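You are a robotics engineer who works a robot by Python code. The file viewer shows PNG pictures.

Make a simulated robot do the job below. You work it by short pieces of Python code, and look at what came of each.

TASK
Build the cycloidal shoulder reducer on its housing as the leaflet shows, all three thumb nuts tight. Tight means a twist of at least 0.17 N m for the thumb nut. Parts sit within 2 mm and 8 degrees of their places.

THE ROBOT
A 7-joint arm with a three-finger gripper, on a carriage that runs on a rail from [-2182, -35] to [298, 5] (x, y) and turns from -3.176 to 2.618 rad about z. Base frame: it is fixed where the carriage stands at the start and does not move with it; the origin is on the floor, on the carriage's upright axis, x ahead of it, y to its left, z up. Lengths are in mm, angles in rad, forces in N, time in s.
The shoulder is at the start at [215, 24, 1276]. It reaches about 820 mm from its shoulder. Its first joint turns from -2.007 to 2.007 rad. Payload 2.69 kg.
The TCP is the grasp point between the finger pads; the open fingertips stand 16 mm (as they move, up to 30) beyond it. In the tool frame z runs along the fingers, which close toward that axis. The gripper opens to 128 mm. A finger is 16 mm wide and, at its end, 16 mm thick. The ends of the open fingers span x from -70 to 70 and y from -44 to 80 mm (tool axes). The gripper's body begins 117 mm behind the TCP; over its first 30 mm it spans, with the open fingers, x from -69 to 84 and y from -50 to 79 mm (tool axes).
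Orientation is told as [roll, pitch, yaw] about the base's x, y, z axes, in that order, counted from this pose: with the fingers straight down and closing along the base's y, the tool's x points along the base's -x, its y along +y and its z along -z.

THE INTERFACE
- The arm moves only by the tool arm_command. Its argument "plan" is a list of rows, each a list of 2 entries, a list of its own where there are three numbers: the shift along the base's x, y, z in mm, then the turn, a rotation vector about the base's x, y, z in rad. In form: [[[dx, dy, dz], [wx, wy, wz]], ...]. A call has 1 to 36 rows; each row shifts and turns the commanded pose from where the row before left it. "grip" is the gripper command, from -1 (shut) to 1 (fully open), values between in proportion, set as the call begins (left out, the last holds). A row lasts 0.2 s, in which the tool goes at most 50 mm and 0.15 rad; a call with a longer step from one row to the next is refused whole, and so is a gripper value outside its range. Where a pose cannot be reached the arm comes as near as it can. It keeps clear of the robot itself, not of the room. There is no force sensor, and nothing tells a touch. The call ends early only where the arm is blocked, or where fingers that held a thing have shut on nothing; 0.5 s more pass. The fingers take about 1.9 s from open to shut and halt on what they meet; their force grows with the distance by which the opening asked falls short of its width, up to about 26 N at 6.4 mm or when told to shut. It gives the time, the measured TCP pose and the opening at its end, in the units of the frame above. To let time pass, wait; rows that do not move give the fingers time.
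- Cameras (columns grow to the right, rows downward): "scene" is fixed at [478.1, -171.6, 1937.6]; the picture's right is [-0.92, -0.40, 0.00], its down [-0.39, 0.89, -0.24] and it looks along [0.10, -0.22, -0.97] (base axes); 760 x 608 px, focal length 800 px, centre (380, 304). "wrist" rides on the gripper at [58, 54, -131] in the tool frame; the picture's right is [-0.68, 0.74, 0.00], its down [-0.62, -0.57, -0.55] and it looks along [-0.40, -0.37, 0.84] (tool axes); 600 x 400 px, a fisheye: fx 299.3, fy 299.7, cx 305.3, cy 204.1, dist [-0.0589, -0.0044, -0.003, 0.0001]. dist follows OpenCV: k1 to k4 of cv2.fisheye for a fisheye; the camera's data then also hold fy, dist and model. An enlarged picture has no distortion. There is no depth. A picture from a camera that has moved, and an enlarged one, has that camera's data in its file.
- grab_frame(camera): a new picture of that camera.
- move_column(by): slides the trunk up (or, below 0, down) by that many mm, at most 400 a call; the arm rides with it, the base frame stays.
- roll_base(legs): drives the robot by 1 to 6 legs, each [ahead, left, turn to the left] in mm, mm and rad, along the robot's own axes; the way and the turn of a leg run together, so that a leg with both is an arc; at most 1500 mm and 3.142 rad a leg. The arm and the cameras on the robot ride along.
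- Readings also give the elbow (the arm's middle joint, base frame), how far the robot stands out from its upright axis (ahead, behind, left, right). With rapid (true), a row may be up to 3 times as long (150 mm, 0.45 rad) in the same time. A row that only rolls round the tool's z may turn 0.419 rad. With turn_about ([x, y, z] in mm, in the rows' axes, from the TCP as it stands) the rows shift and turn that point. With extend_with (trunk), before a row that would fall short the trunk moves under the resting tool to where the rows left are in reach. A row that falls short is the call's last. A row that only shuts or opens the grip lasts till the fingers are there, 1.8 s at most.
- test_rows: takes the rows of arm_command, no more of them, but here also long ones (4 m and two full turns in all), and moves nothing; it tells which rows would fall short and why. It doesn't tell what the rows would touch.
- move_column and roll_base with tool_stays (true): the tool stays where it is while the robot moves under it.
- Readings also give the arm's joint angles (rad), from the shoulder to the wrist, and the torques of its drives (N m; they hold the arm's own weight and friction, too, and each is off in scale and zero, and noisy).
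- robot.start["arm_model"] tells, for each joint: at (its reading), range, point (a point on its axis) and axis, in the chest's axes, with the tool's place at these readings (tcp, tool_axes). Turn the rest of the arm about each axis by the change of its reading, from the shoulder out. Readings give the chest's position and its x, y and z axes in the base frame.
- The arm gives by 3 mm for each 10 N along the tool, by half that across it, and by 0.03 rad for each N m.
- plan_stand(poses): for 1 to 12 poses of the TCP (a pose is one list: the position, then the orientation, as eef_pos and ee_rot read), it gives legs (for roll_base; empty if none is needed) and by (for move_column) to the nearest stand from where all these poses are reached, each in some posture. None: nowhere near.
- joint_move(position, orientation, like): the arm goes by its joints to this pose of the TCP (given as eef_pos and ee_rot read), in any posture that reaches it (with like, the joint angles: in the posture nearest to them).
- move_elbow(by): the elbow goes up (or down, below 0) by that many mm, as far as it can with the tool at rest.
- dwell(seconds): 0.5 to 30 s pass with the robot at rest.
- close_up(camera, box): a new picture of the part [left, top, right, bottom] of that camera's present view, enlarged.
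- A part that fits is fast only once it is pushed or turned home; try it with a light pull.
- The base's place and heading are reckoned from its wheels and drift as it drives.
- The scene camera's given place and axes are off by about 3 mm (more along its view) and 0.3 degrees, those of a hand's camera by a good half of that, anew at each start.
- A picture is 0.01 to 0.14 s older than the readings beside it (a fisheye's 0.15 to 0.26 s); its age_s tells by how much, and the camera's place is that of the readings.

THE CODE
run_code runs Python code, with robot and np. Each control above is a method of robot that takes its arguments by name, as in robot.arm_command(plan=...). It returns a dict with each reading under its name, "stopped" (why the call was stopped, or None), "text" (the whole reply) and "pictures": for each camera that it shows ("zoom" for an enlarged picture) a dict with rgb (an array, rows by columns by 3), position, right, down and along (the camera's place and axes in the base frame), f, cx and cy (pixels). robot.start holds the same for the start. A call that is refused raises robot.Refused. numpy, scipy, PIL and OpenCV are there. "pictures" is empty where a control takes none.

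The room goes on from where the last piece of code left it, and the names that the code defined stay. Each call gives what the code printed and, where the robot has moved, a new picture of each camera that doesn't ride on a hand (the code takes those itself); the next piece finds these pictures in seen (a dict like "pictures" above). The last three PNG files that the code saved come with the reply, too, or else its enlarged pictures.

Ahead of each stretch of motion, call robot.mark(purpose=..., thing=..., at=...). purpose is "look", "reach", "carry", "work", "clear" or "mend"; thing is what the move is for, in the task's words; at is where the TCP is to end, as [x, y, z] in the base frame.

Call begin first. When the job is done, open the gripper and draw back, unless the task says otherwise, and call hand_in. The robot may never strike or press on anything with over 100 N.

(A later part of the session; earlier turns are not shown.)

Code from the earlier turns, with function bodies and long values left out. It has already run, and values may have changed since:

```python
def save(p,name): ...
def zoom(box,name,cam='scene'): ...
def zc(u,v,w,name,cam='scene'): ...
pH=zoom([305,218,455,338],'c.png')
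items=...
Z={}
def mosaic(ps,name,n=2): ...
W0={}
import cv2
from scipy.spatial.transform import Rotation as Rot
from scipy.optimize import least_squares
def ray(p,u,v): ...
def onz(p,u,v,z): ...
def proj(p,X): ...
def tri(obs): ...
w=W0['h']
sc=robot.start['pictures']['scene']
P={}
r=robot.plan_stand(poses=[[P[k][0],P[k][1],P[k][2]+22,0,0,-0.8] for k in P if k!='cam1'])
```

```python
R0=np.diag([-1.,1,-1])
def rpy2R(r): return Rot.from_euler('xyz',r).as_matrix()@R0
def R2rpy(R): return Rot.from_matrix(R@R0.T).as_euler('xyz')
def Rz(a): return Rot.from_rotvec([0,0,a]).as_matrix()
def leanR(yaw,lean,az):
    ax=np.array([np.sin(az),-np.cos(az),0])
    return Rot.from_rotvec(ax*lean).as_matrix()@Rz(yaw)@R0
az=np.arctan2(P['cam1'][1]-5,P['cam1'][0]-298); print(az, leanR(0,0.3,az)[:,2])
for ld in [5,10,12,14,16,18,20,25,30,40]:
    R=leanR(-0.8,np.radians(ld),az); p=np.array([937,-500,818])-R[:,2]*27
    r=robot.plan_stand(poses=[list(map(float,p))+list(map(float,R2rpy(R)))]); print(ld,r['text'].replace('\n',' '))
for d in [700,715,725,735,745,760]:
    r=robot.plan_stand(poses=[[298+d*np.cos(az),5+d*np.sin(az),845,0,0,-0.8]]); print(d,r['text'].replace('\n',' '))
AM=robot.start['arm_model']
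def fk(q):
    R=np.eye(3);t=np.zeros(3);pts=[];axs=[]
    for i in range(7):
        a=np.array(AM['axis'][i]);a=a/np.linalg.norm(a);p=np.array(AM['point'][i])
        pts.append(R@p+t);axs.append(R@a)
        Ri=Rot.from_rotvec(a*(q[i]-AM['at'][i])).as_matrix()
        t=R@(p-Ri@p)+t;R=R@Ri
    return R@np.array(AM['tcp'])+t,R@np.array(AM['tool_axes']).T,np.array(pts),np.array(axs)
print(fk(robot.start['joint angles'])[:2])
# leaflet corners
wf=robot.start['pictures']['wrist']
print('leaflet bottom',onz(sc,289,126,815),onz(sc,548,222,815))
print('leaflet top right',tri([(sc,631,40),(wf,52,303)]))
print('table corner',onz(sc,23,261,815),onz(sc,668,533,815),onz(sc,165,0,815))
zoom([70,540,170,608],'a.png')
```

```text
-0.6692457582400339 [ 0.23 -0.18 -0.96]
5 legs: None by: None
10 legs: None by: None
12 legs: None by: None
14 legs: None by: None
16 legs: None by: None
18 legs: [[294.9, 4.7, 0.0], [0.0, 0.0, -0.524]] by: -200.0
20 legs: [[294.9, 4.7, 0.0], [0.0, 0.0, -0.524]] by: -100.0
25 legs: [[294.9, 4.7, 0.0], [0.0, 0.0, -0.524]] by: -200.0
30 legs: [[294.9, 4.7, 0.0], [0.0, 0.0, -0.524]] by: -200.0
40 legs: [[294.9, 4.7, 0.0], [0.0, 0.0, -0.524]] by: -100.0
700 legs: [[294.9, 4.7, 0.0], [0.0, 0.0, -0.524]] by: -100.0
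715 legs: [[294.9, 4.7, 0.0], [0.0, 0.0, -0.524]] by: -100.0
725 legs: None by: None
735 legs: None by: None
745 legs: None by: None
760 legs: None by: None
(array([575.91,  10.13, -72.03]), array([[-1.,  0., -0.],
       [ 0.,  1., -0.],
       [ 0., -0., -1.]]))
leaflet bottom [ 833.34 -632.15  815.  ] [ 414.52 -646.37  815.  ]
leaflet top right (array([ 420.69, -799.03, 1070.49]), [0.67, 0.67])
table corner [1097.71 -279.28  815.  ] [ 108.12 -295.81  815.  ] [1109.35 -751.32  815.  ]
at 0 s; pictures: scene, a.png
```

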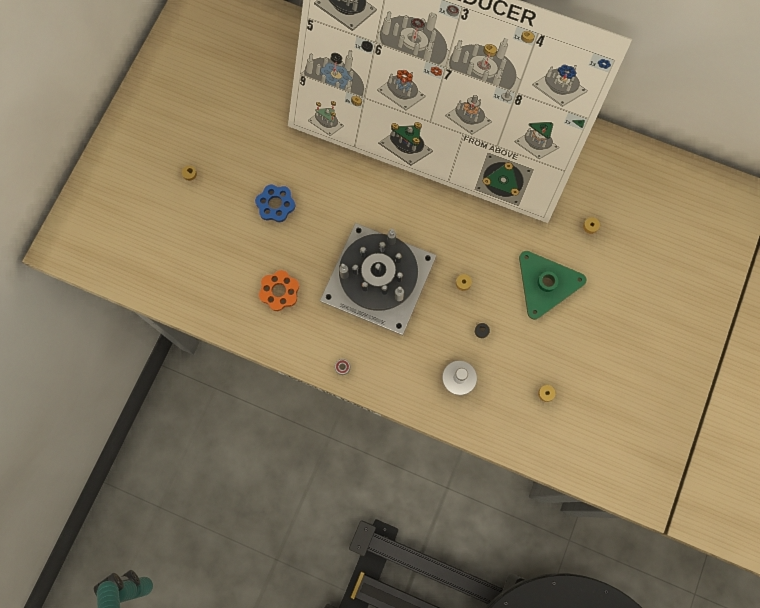

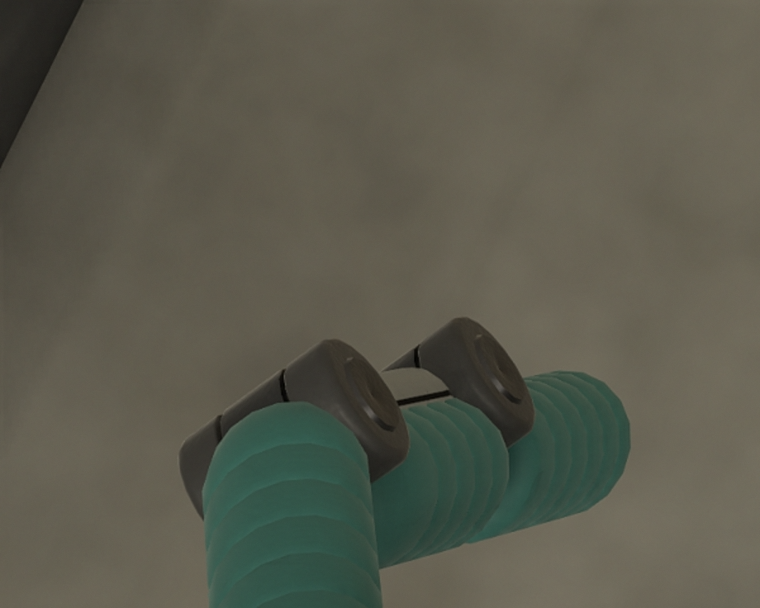

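```python
import pickle,time
Z['housing']=robot.close_up(camera='scene',box=[318,224,438,320])['pictures']['zoom']
LOG=[]; ST={'r':robot.start}
def upd(r,show=True):
    ST['r']=r; LOG.append({k:v for k,v in r.items() if k not in('pictures','text')})
    if show: print('t',r['time_s'],'pos',r['eef_pos'],'rot',r['ee_rot'],'w',r['grip_width'],'q',r['joint angles'],'tq',r['joint torques'],'chest',r['chest position'],'STOP' if r['stopped'] else '',r['stopped'] or '')
    return r
robot.mark(purpose='reach',thing='bearing',at=[604,-324,846])
r=upd(robot.roll_base(legs=[[299,4.8,0],[0,0,-0.85]])); print(r['text'])
def wbox(p,X,half):
    # box in the wrist picture round point X, +-half mm
    X=np.asarray(X,float); d=X-p['position']; d/=np.linalg.norm(d)
    e1=np.cross(p['down'],d);e1/=np.linalg.norm(e1);e2=np.cross(d,e1)
    uv=proj(p,np.array([X+half*e1,X-half*e1,X+half*e2,X-half*e2]))
    b=[uv[:,0].min(),uv[:,1].min(),uv[:,0].max(),uv[:,1].max()]
    return [int(max(0,b[0])),int(max(0,b[1])),int(min(600,b[2]+1)),int(min(400,b[3]+1))]
def wfull(): return robot.grab_frame(camera='wrist')['pictures']['wrist']
def wz(X,half,p=None):
    p=p or wfull()
    return robot.close_up(camera='wrist',box=wbox(p,X,half))['pictures']['zoom']
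V={}
f=wfull(); V['1']={'full':f,'h':wz([611,-464,865],75,f),'r':LOG[-1]}
save(f,'a.png');save(V['1']['h'],'b.png')
```

```text
t 4.3 pos [676.7, -425.1, 1225.0] rot [0.001, 0.0, -0.862] w 127.7 q [-0.154, 0.192, 0.347, 1.588, -0.408, 1.429, -0.447] tq [1.12, 0.78, -12.01, -5.78, -0.23, -0.07, 0.05] chest [293.2, 5.5, 1296.6]  
time_s: 4.3
eef_pos: [676.7, -425.1, 1225.0]
ee_rot: [0.001, 0.0, -0.862]
grip_width: 127.7
joint angles: [-0.154, 0.192, 0.347, 1.588, -0.408, 1.429, -0.447]
joint torques: [1.12, 0.78, -12.01, -5.78, -0.23, -0.07, 0.05]
elbow: [533.3, -243.2, 1553.2]
trunk travel left (down, up): [-913.0, 77.0]
robot x, y, heading: [295.5, 2.5, -0.865]
stands out: [656.0, 1810.0, 243.0, 2144.0]
chest position: [293.2, 5.5, 1296.6]
chest axes: [[0.6513, -0.7588, 0.0001], [0.7588, 0.6513, -0.0003], [0.0002, 0.0003, 1.0]]
at 4 s; pictures: scene, a.png, b.png
```

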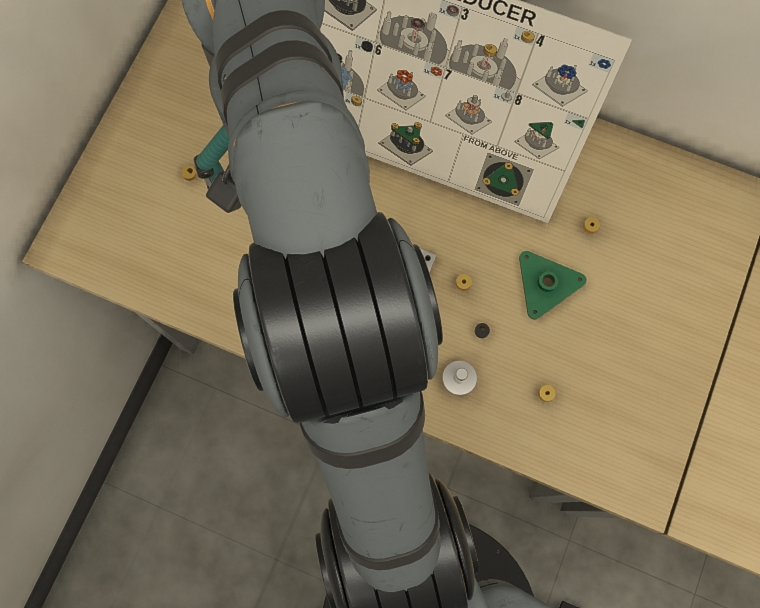

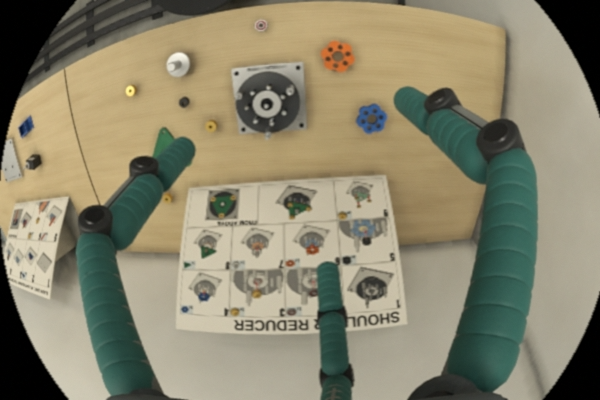

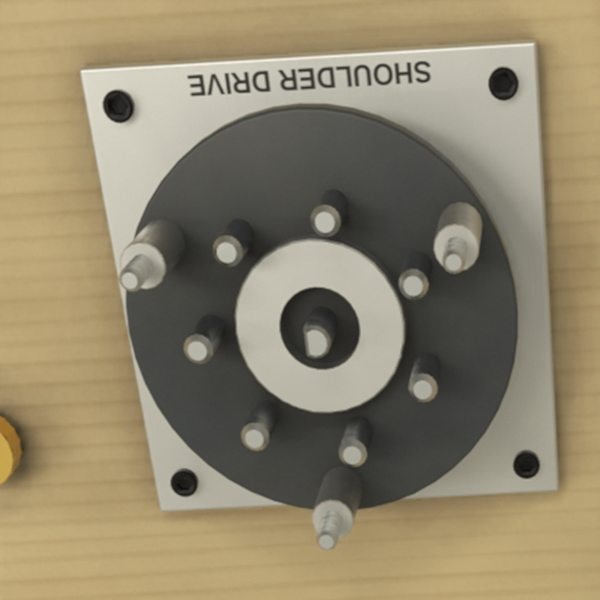

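```python
for k,hw in [('out',40),('bearing',25),('blue',38),('orange',38),('cam2',25),('nutA',25),('nutB',25)]:
    V['1'][k]=wz(P[k]+np.array([0,0,15 if k=='out' else 0]),hw,f)
mosaic([V['1'][k] for k in ['out','bearing','blue','orange','cam2','nutA']],'a.png',3)
F1=[robot.close_up(camera='wrist',box=b)['pictures']['zoom'] for b in ([385,70,475,160],[120,125,205,210],[290,250,370,330],[175,175,405,335])]
mosaic(F1,'b.png')
L=[robot.close_up(camera='wrist',box=b)['pictures']['zoom'] for b in ([235,220,285,270],[335,210,395,270],[285,260,345,320],[230,260,290,320])]
mosaic([np.rot90(p['rgb'],2) for p in L],'c.png')
```

```text
at 4 s; pictures: a.png, b.png, c.png
```

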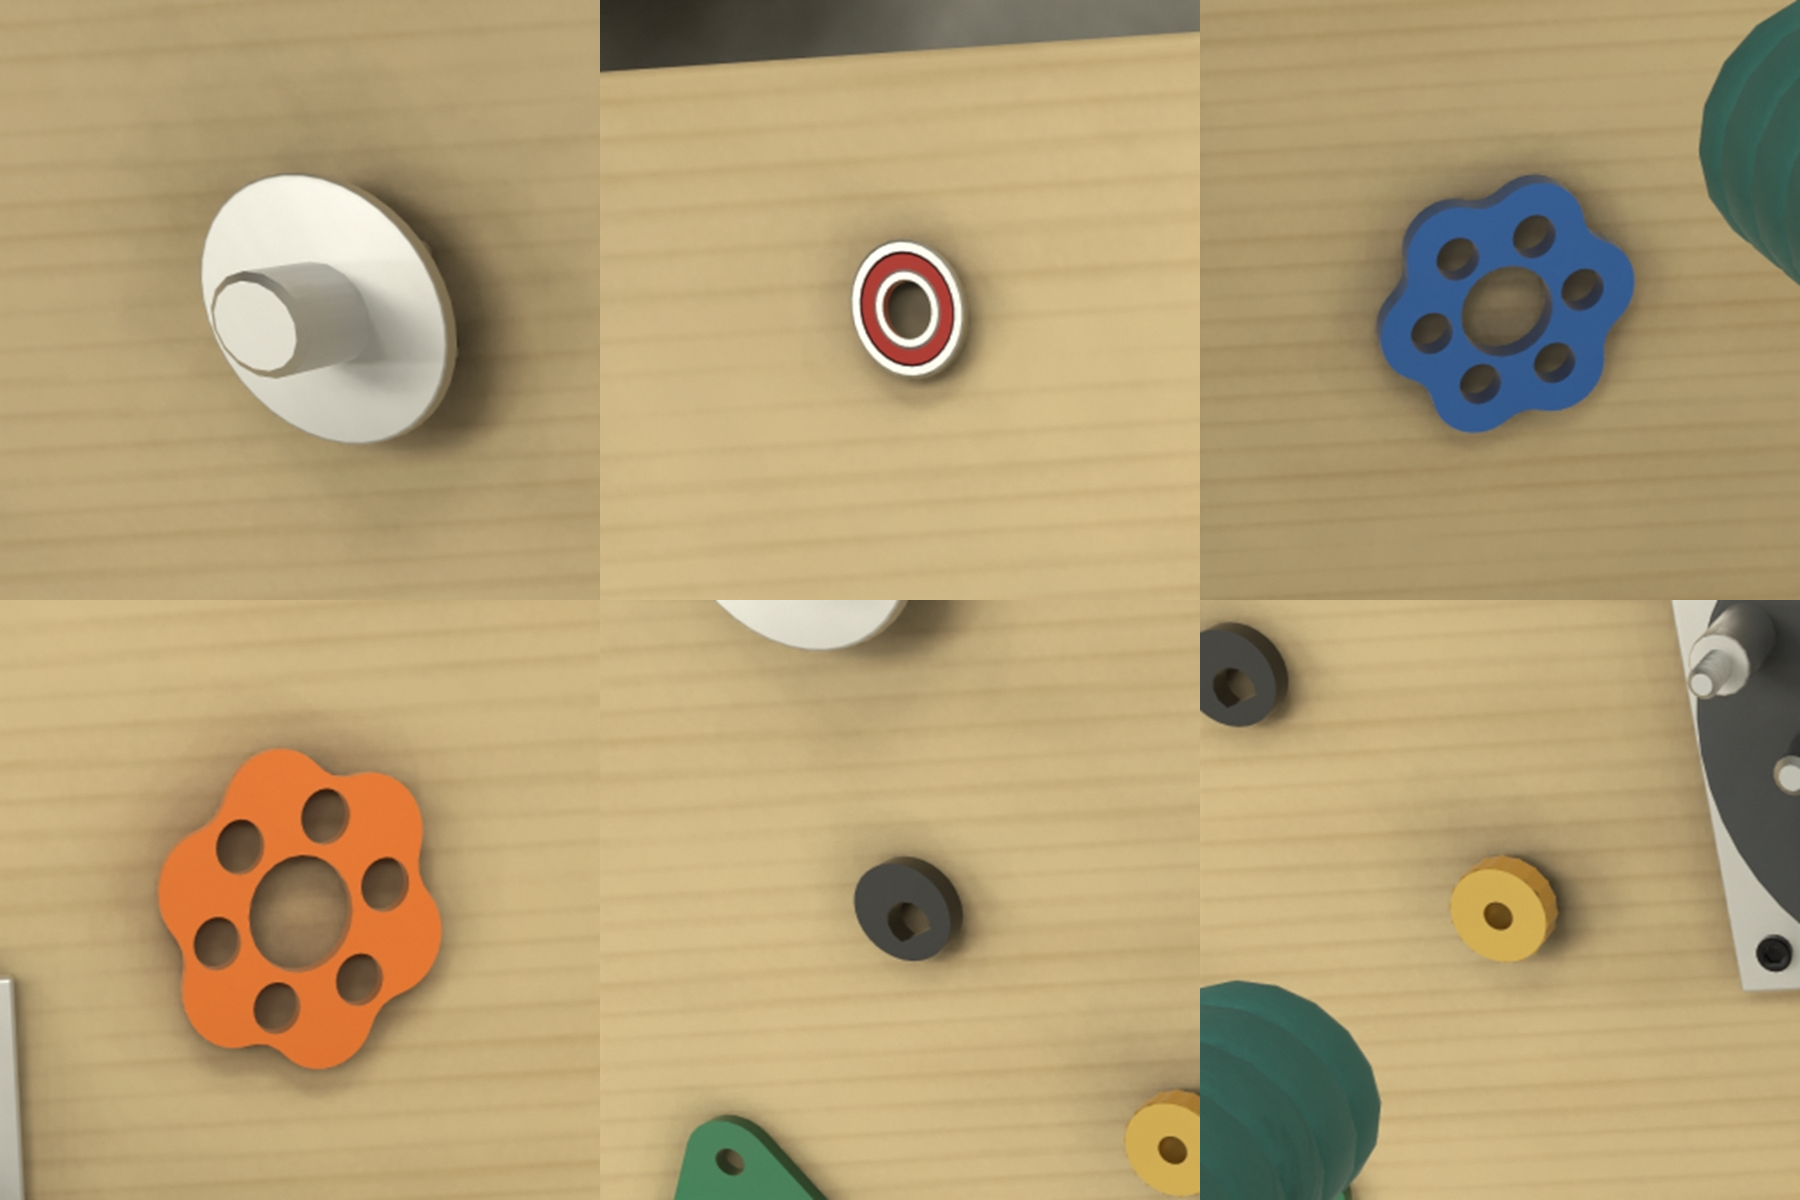

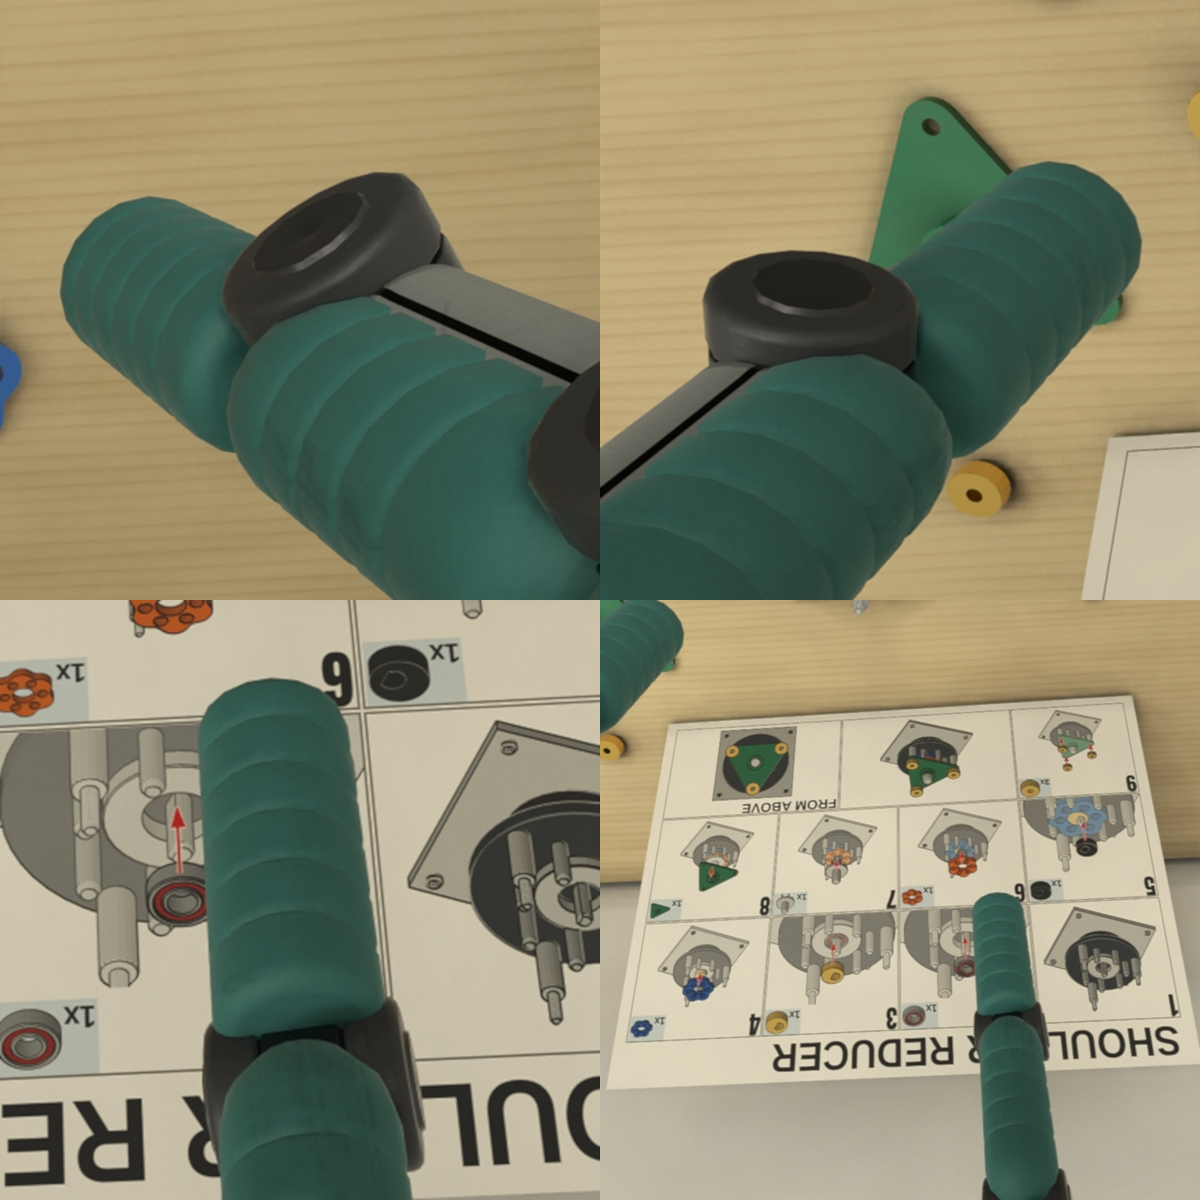

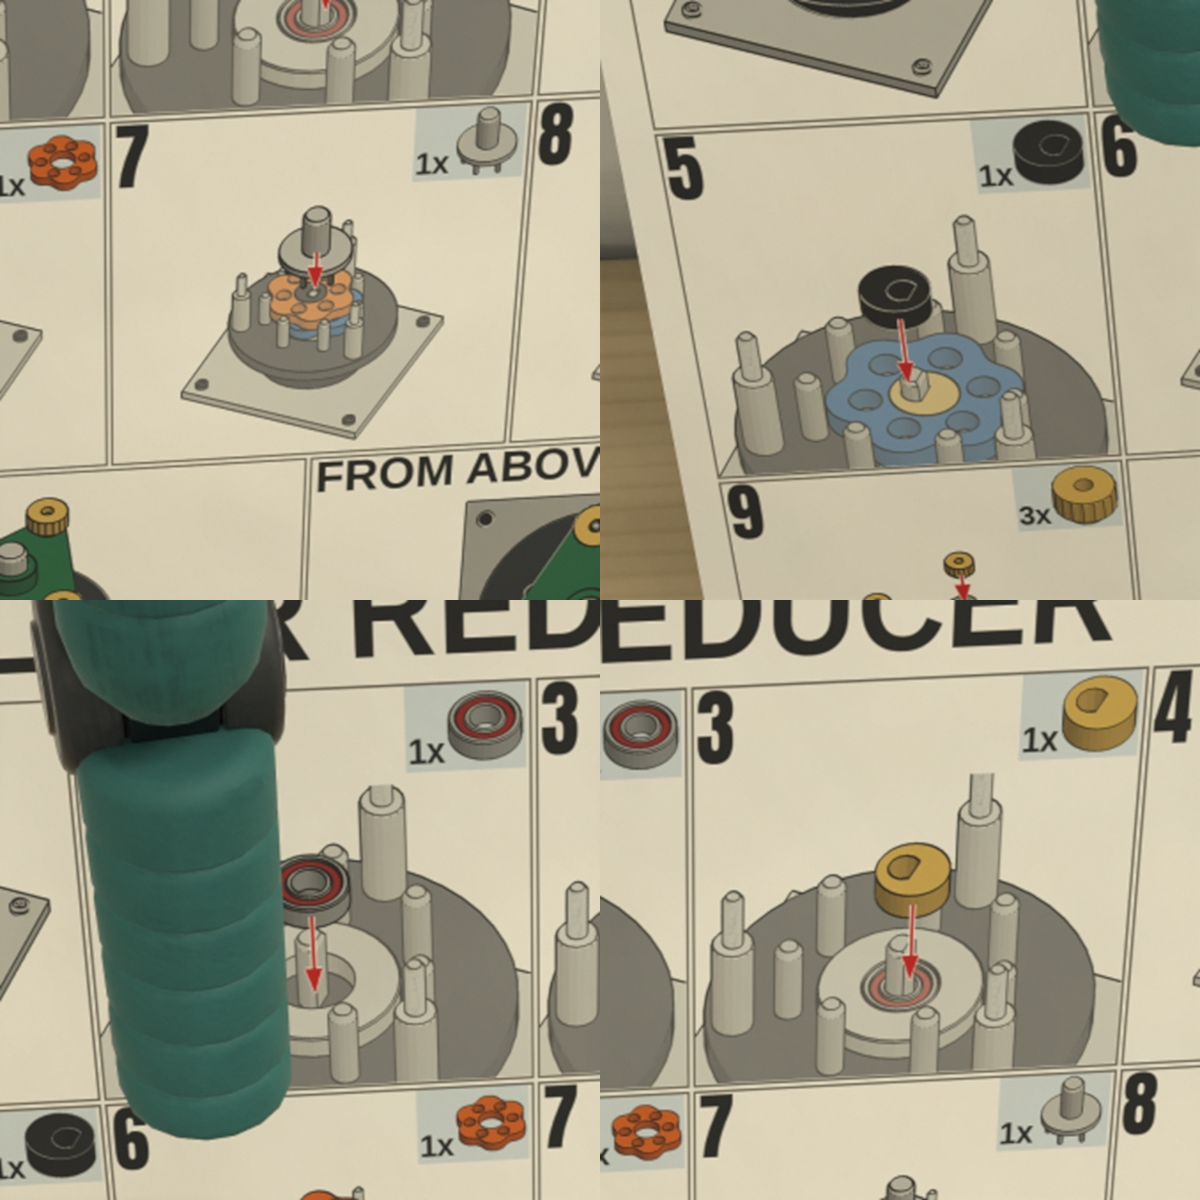

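```python
r=upd(robot.move_column(by=-150))
f=wfull(); V['2']={'full':f,'h':wz([607,-460,875],55,f),'r':LOG[-1]}
for k,hw in [('out',30),('bearing',18),('blue',32),('orange',32),('cam2',18),('nutA',18),('nutB',18),('cover',55)]:
    try: V['2'][k]=wz(P[k]+np.array([-4,3,15 if k=='out' else 0]),hw,f)
    except Exception as e: print(k,e)
save(f,'a.png');mosaic([V['2'][k] for k in ['h','out','blue','orange','cam2','nutA']],'b.png',3)
```

```text
t 6.8 pos [676.7, -424.7, 1072.9] rot [0.001, 0.0, -0.862] w 127.7 q [-0.15, 0.185, 0.346, 1.587, -0.41, 1.431, -0.447] tq [0.61, 1.02, -11.52, -5.82, -0.05, -0.1, 0.01] chest [293.0, 4.8, 1144.7]
at 7 s; pictures: scene, a.png, b.png
```

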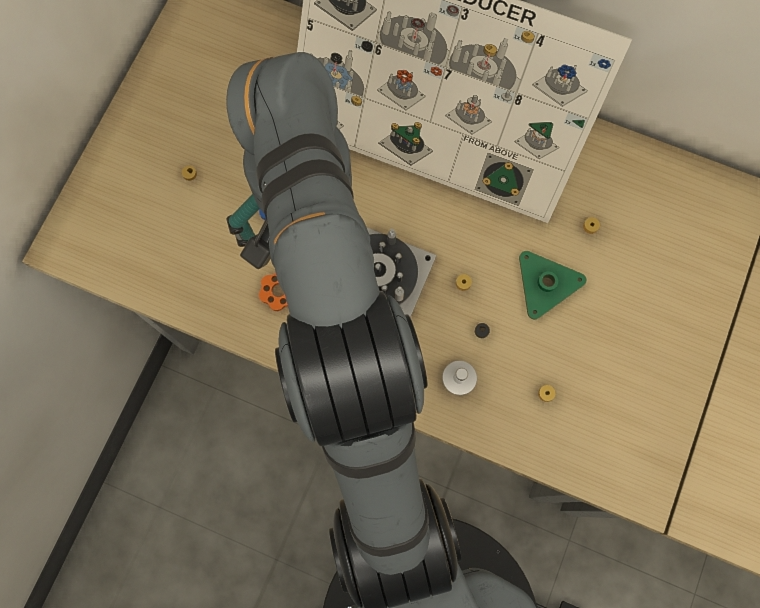

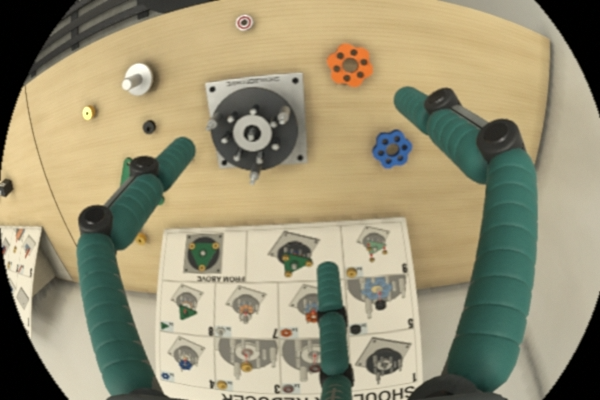

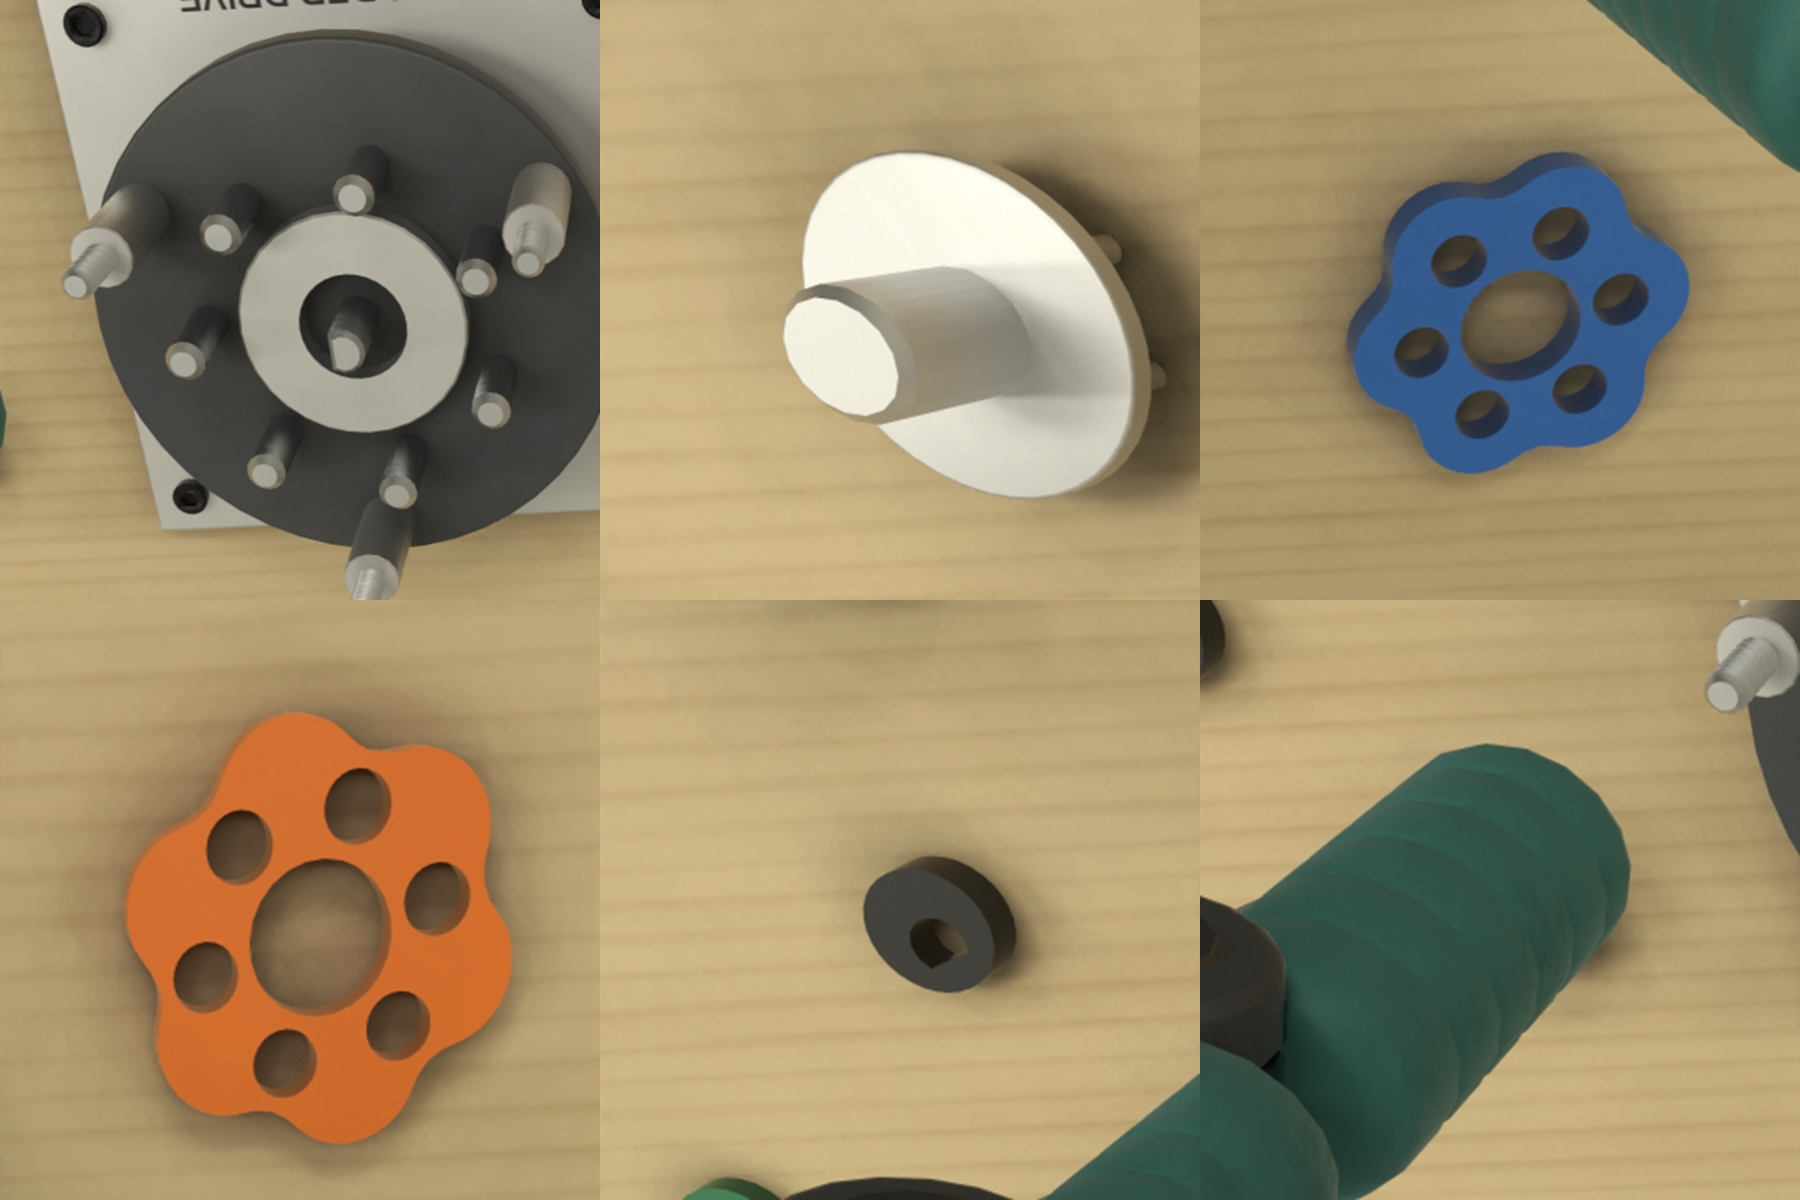

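```python
CMD={'p':np.array(ST['r']['eef_pos'],float),'R':rpy2R([0.0005,0,-0.862])}
def gw(w): return float(np.clip(w/64.-1,-1,1))
def mkrows(way,v=40.,wmax=0.14,p0=None,Rs=None,ease=True):
    # way: list of (pos,R); smooth spline-like path through blended corners
    p0=CMD['p'] if p0 is None else p0; Rs=CMD['R'] if Rs is None else Rs
    ps=[np.array(p0,float)];Rl=[Rs];rv=[];cost=[]
    for it in way:
        p=np.array(it[0],float);R=it[1] if it[1] is not None else Rl[-1]
        w=Rot.from_matrix(R@Rl[-1].T).as_rotvec();vv=it[2] if len(it)>2 else v
        cost.append(max(np.linalg.norm(p-ps[-1])/vv,np.linalg.norm(w)/wmax,1e-6));ps.append(p);Rl.append(R);rv.append(w)
    cum=np.r_[0,np.cumsum(cost)];T=cum[-1]
    if ease and T>2:
        n=int(np.ceil(T+1)); wts=np.ones(n);wts[0]=wts[-1]=.5
    else:
        n=max(1,int(np.ceil(T-1e-9)));wts=np.ones(n)
    ts=np.cumsum(wts)/wts.sum()*T
    rows=[];pp=ps[0];Rp=Rl[0]
    for t in ts:
        i=min(np.searchsorted(cum,t-1e-9)-1,len(cost)-1);i=max(i,0);a=(t-cum[i])/cost[i]
        p=ps[i]+a*(ps[i+1]-ps[i]);R=Rot.from_rotvec(rv[i]*a).as_matrix()@Rl[i]
        rows.append([[float(x) for x in p-pp],[float(x) for x in Rot.from_matrix(R@Rp.T).as_rotvec()]]);pp=p;Rp=R
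    return rows,ps[-1],Rl[-1]
def go(way,w=None,v=40.,wmax=0.14,pad=0,show=True,ease=True,**kw):
    rows,p,R=mkrows(way,v,wmax,ease=ease); rows+=[[[0,0,0],[0,0,0]]]*pad
    if w is not None: kw['grip']=gw(w)
    for i in range(0,len(rows),36):
        r=robot.arm_command(plan=rows[i:i+36],**kw)
        if r['stopped']: break
    CMD['p']=p;CMD['R']=R
    upd(r,show); LOG[-1]['cmd']=(p.copy(),R.copy())
    if show or r['stopped']: print('   cmd',p,'err',np.array(r['eef_pos'])-p,'rot err mrad',1000*Rot.from_matrix(rpy2R(r['ee_rot'])@R.T).as_rotvec())
    if r['stopped']: print(r['text'])
    return r
def test(way,**kw):
    rows,_,_=mkrows(way,v=kw.get('v',80),wmax=kw.get('wmax',0.3),ease=False); print(robot.test_rows(plan=rows)['text'])
def Y(yaw): return Rz(yaw)@R0
way=[([602,-323,940],Y(-0.43))]
test(way)
r=go(way,w=40); print(r['text'], r['pictures'].keys())
f=wfull(); V['3']={'full':f,'h':wz([607,-460,875],60,f),'r':LOG[-1]}
V['3']['bearing']=wz([600,-321,820],18,f); V['3']['fing']=wz(CMD['p']+[0,0,-10],45,f)
save(f,'a.png');mosaic([V['3'][k] for k in ['h','bearing','fing']],'b.png',3)
```

```text
every row is in reach
t 8.5 pos [602.9, -321.6, 938.2] rot [0.0, -0.004, -0.43] w 40.0 q [-0.192, 0.229, 0.253, 2.461, -0.119, 0.49, -0.599] tq [1.43, 0.54, -7.93, -3.54, -0.23, 0.07, -0.04] chest [293.2, 4.9, 1144.7]  
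   cmd [ 602. -323.  940.] err [ 0.9  1.4 -1.8] rot err mrad [-1.67 -3.64  0.  ]
time_s: 8.5
eef_pos: [602.9, -321.6, 938.2]
ee_rot: [0.0, -0.004, -0.43]
grip_width: 40.0
joint angles: [-0.192, 0.229, 0.253, 2.461, -0.119, 0.49, -0.599]
joint torques: [1.43, 0.54, -7.93, -3.54, -0.23, 0.07, -0.04]
elbow: [522.7, -220.6, 1413.7]
joints allow a turn about the tool's z of: [3.84, -2.618]
trunk travel left (down, up): [-763.0, 227.0]
robot x, y, heading: [295.5, 2.5, -0.865]
stands out: [515.0, 1809.0, 243.0, 2144.0]
chest position: [293.2, 4.9, 1144.7]
chest axes: [[0.651, -0.7591, 0.0], [0.7591, 0.651, -0.0001], [0.0001, 0.0001, 1.0]] dict_keys([])
at 9 s; pictures: scene, a.png, b.png
```

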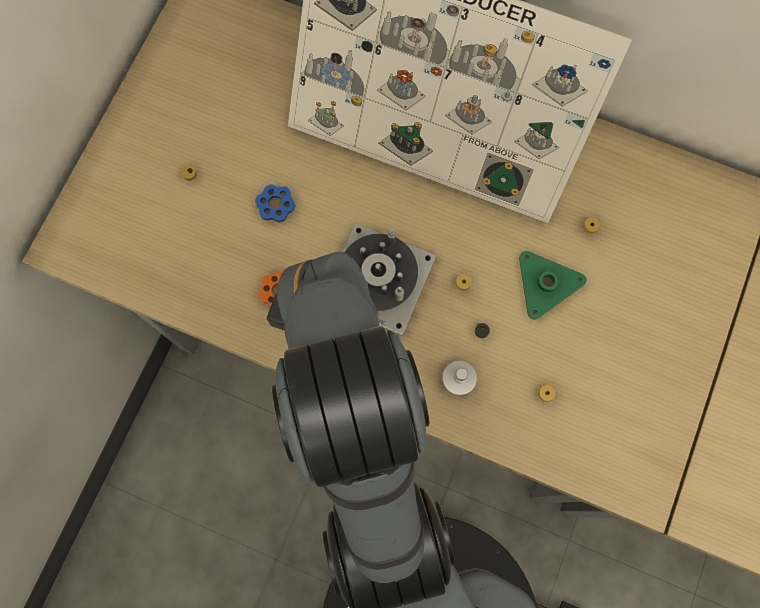

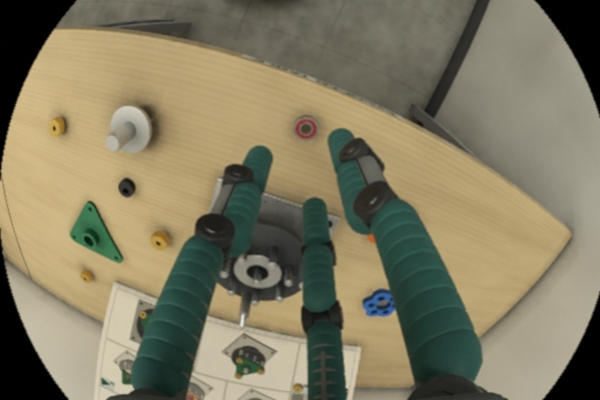

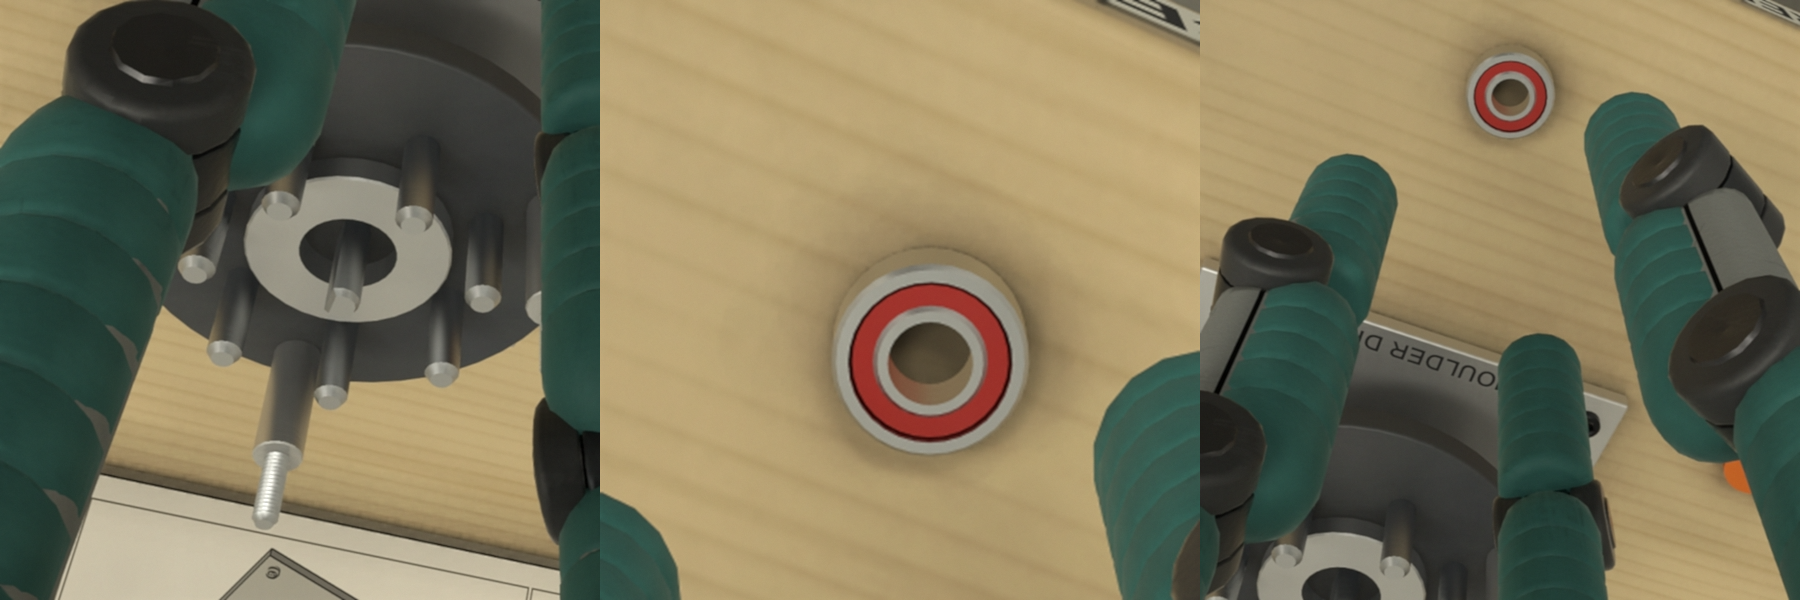

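```python
for k,hw in [('out',30),('cam2',16),('nutA',16),('nutB',16),('nutC',16),('cover',55),('blue',32)]:
    try: V['3'][k]=wz(P[k]+np.array([-6,0,15 if k=='out' else 0]),hw,f)
    except Exception as e: print(k,e)
mosaic([V['3'][k] for k in ['out','cam2','nutA','nutB','nutC','cover']],'a.png',3)
from scipy.ndimage import map_coordinates,gaussian_filter
def camRt(p):
    M=np.array([p['right'],p['down'],p['along']],float).T
    U,_,Vt=np.linalg.svd(M); return U@Vt,np.array(p['position'],float)
def pj(p,Rt,X):
    c=(np.asarray(X,float)-Rt[1])@Rt[0]
    return np.stack([p['cx']+p['f']*c[...,0]/c[...,2],p['cy']+p['f']*c[...,1]/c[...,2]],-1)
def corr(p,d,about=None):
    R,t=camRt(p);Q=Rot.from_rotvec(np.asarray(d[3:6])/1000).as_matrix()
    if about is None: return Q@R,t+d[:3]
    return Q@R,Q@(t-about)+about+d[:3]
def circ(c,r,n=40,a0=0,a1=2*np.pi):
    a=a0+(a1-a0)*(np.arange(n)+.5)/n
    X=np.stack([c[0]+r*np.cos(a),c[1]+r*np.sin(a),np.full(n,c[2])],-1);N=np.stack([np.cos(a),np.sin(a),0*a],-1)
    return X,N
# rough point BA
obs={'S':(pH,{'p0':(303,333),'p1':(403,351),'p2':(480,287),'p3':(474,190),'p4':(392,133),'p5':(295,159),'p6':(254,249),'s1':(481,357),'s2':(441,62),'s0':(193,240),'sh':(371,245),'b':(372,261),'c1':(476,545),'c0':(119,398),'c2':(623,202),'c3':(272,62)}),
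'1':(V['1']['h'],{'p0':(325,221),'p1':(227,251),'p2':(197,350),'p3':(255,438),'p4':(352,454),'p5':(423,389),'p6':(413,285),'s1':(130,281),'s2':(326,541),'s0':(453,264),'sh':(316,343),'b':(320,328),'c1':(118,107),'c0':(503,84),'c2':(183,483),'c3':(526,465)}),
'2':(V['2']['h'],{'p0':(352,196),'p1':(217,237),'p2':(183,362),'p3':(264,473),'p4':(397,494),'p5':(490,413),'p6':(476,280),'s1':(75,286),'s0':(527,264),'sh':(345,353),'b':(353,326),'c1':(84,26),'c2':(190,498)}),
'3':(V['3']['h'],{'p0':(413,222),'p1':(280,209),'p2':(195,271),'p3':(222,356),'p4':(330,400),'p5':(441,378),'p6':(483,301),'s2':(265,524),'sh':(343,303),'b':(348,253)})}
def hp(k,m):
    Rp,ap,zp,Rs,as_,zs,zsh,zb,zc=m
    if k=='sh':return np.array([0,0,zsh])
    if k=='b':return np.array([0,0,zb])
    i=int(k[1])
    if k[0]=='p':a=np.radians(ap+i*360/7);return np.array([Rp*np.cos(a),Rp*np.sin(a),zp])
    if k[0]=='s':a=np.radians(as_+i*120);return np.array([Rs*np.cos(a),Rs*np.sin(a),zs])
    a=np.radians(ap-45+90*i);return np.array([77.78*np.cos(a),77.78*np.sin(a),zc])
def res(x):
    out=[]
    for j,(k,(p,o)) in enumerate(obs.items()):
        d=x[11+6*j:17+6*j];Rt=corr(p,d)
        for n,uv in o.items(): out+=list(pj(p,Rt,hp(n,x[2:11])+[x[0],x[1],0])-uv)
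        out+=list(d/([10,10,5,6,6,20] if k=='S' else [1,1,1,3,3,3]))
    return np.array(out)
x0=np.r_[607,-462,31,91,880,48,31,902,878,865,825,np.zeros(24)]
s=least_squares(res,x0);print(s.x[:11]);print(s.x[11:].reshape(4,6));print(np.sqrt(np.mean(s.fun**2)))
xb=s.x.copy()
for k in '123':
    r=V[k]['r'];R=rpy2R(r['ee_rot']);Rc,tc=camRt(V[k]['h']);print(R.T@(tc-r['eef_pos']),1000*(R.T@Rc).ravel())
```

```text
[ 610.35 -466.51   32.34   84.68  874.41   48.69   30.    898.05  872.65  857.66  826.83]
[[  0.09  31.55  -1.57 -23.09 -12.27 -44.28]
 [  2.8    2.43  -0.62 -10.65  -3.07 -36.3 ]
 [  3.68  -2.77   2.34  12.06   7.15  -1.63]
 [ -6.48   0.03  -1.66   3.55  18.12  33.82]]
9.754996000813161
[  59.14   53.6  -129.65] [-675.85 -615.57 -405.34  737.04 -565.05 -370.8    -0.78 -549.35  835.59]
[  58.27   53.39 -130.85] [-675.   -616.83 -404.84  737.82 -563.07 -372.25    1.67 -549.97  835.18]
[  59.64   53.93 -129.64] [-675.68 -615.64 -405.5   737.19 -564.65 -371.11   -0.49 -549.69  835.37]
at 9 s; pictures: a.png
```

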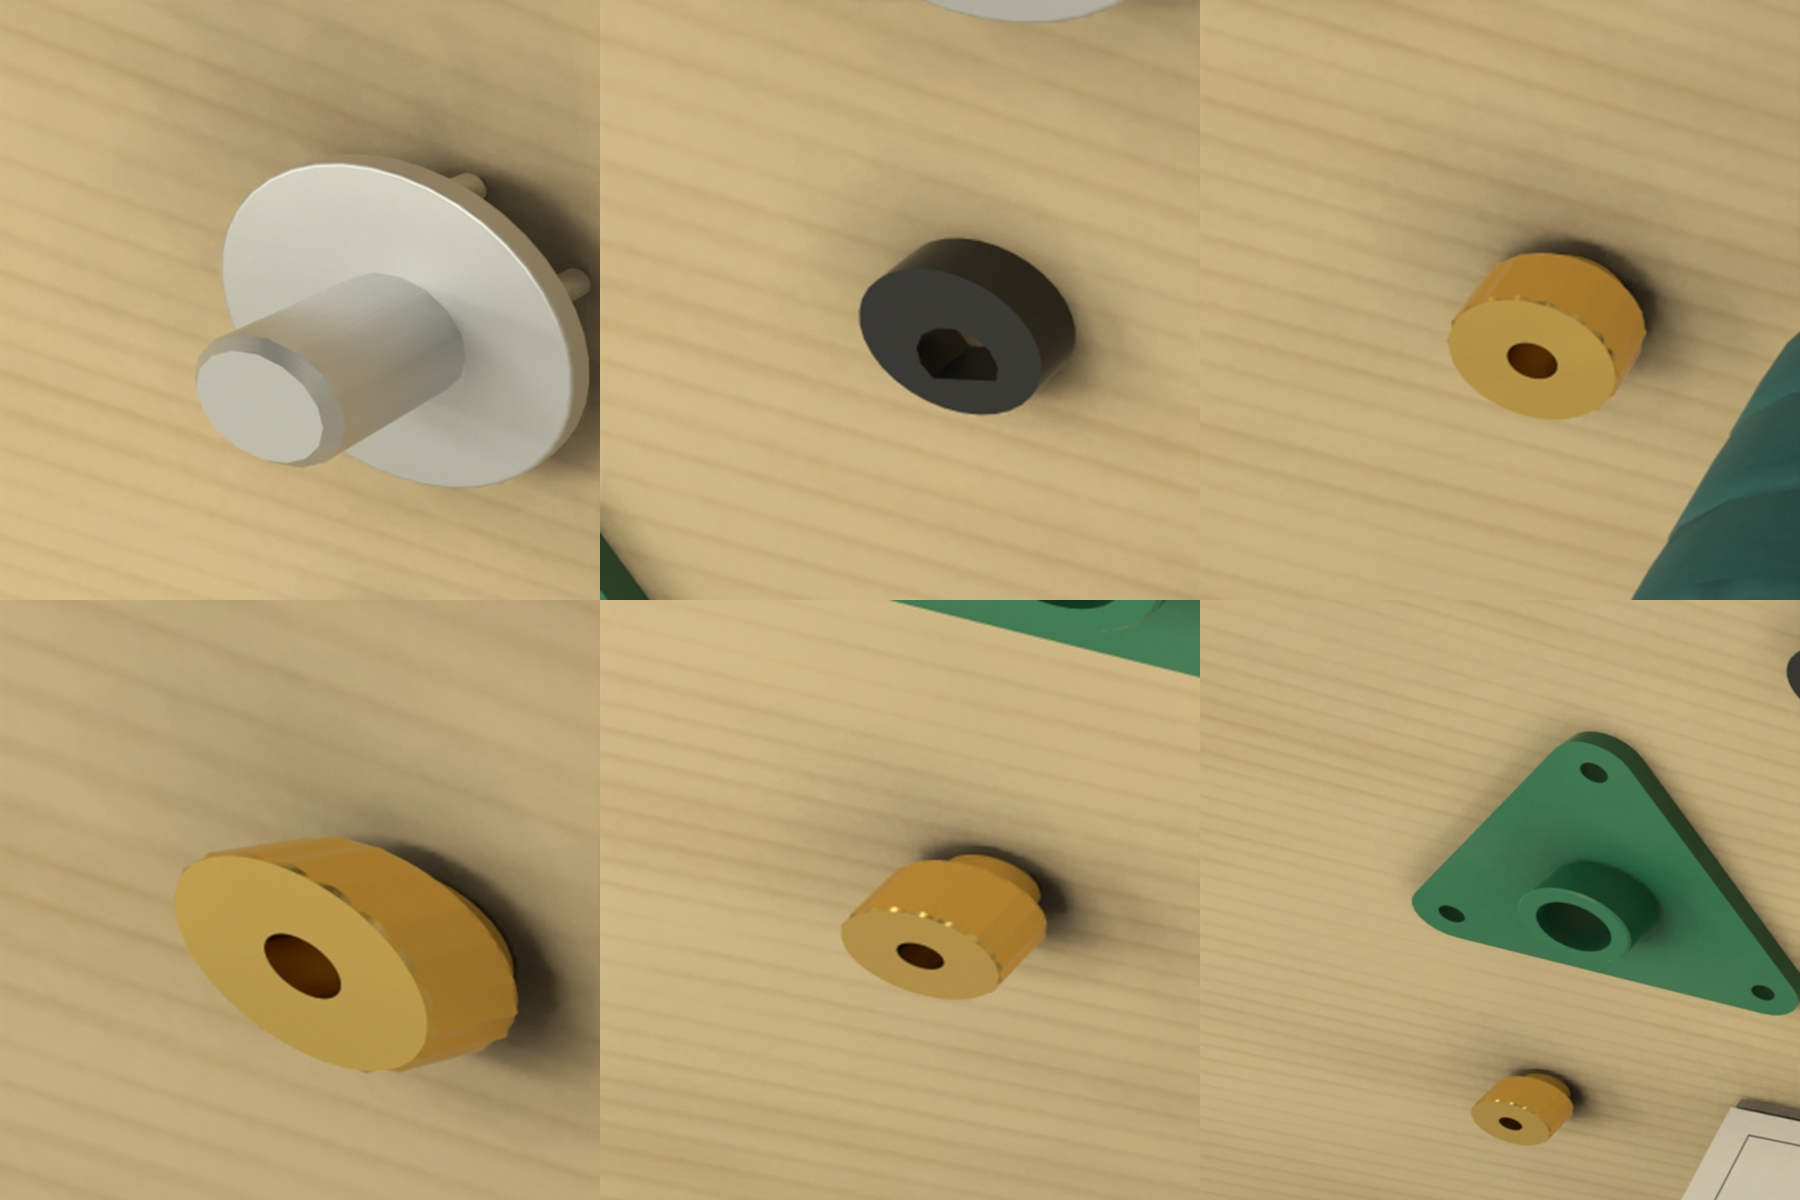

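```python
def hp(k,m):
    Rp,ap,zp,Rs,as_,zs,zsh,zb,zc=m
    if k=='sh':return np.array([0,0,zsh])
    if k=='b':return np.array([0,0,zb])
    i=int(k[1])
    if k[0]=='p':a=np.radians(ap+i*360/7);return np.array([Rp*np.cos(a),Rp*np.sin(a),zp])
    if k[0]=='s':a=np.radians(as_+i*120);return np.array([Rs*np.cos(a),Rs*np.sin(a),zs])
    a=np.radians(as_+15+90*i);return np.array([RC[0]*np.cos(a),RC[0]*np.sin(a),zc])
RC=[77.8]
def res2(x):
    RC[0]=x[-1];return res(x[:-1])
x0[3]=77
s=least_squares(res2,np.r_[x0,77.8]);print(s.x[:11],s.x[-1]);print(s.x[11:-1].reshape(4,6));print(np.sqrt(np.mean(s.fun**2)))
xb=s.x.copy()
```

```text
[ 611.7  -465.06   32.02   78.18  880.84   47.89   31.06  903.96  879.1   864.34  826.16] 77.62526625822065
[[-1.7   1.22  1.82 -1.87 -2.35  4.03]
 [-0.39  0.13 -0.26 -0.7  -1.73 -0.14]
 [ 0.46  0.25  0.29 -1.68 -1.15  0.49]
 [-0.05 -0.39 -0.1   0.81 -0.56 -0.86]]
0.6535331933287722
at 9 s; pictures: none, as the robot has not moved
```

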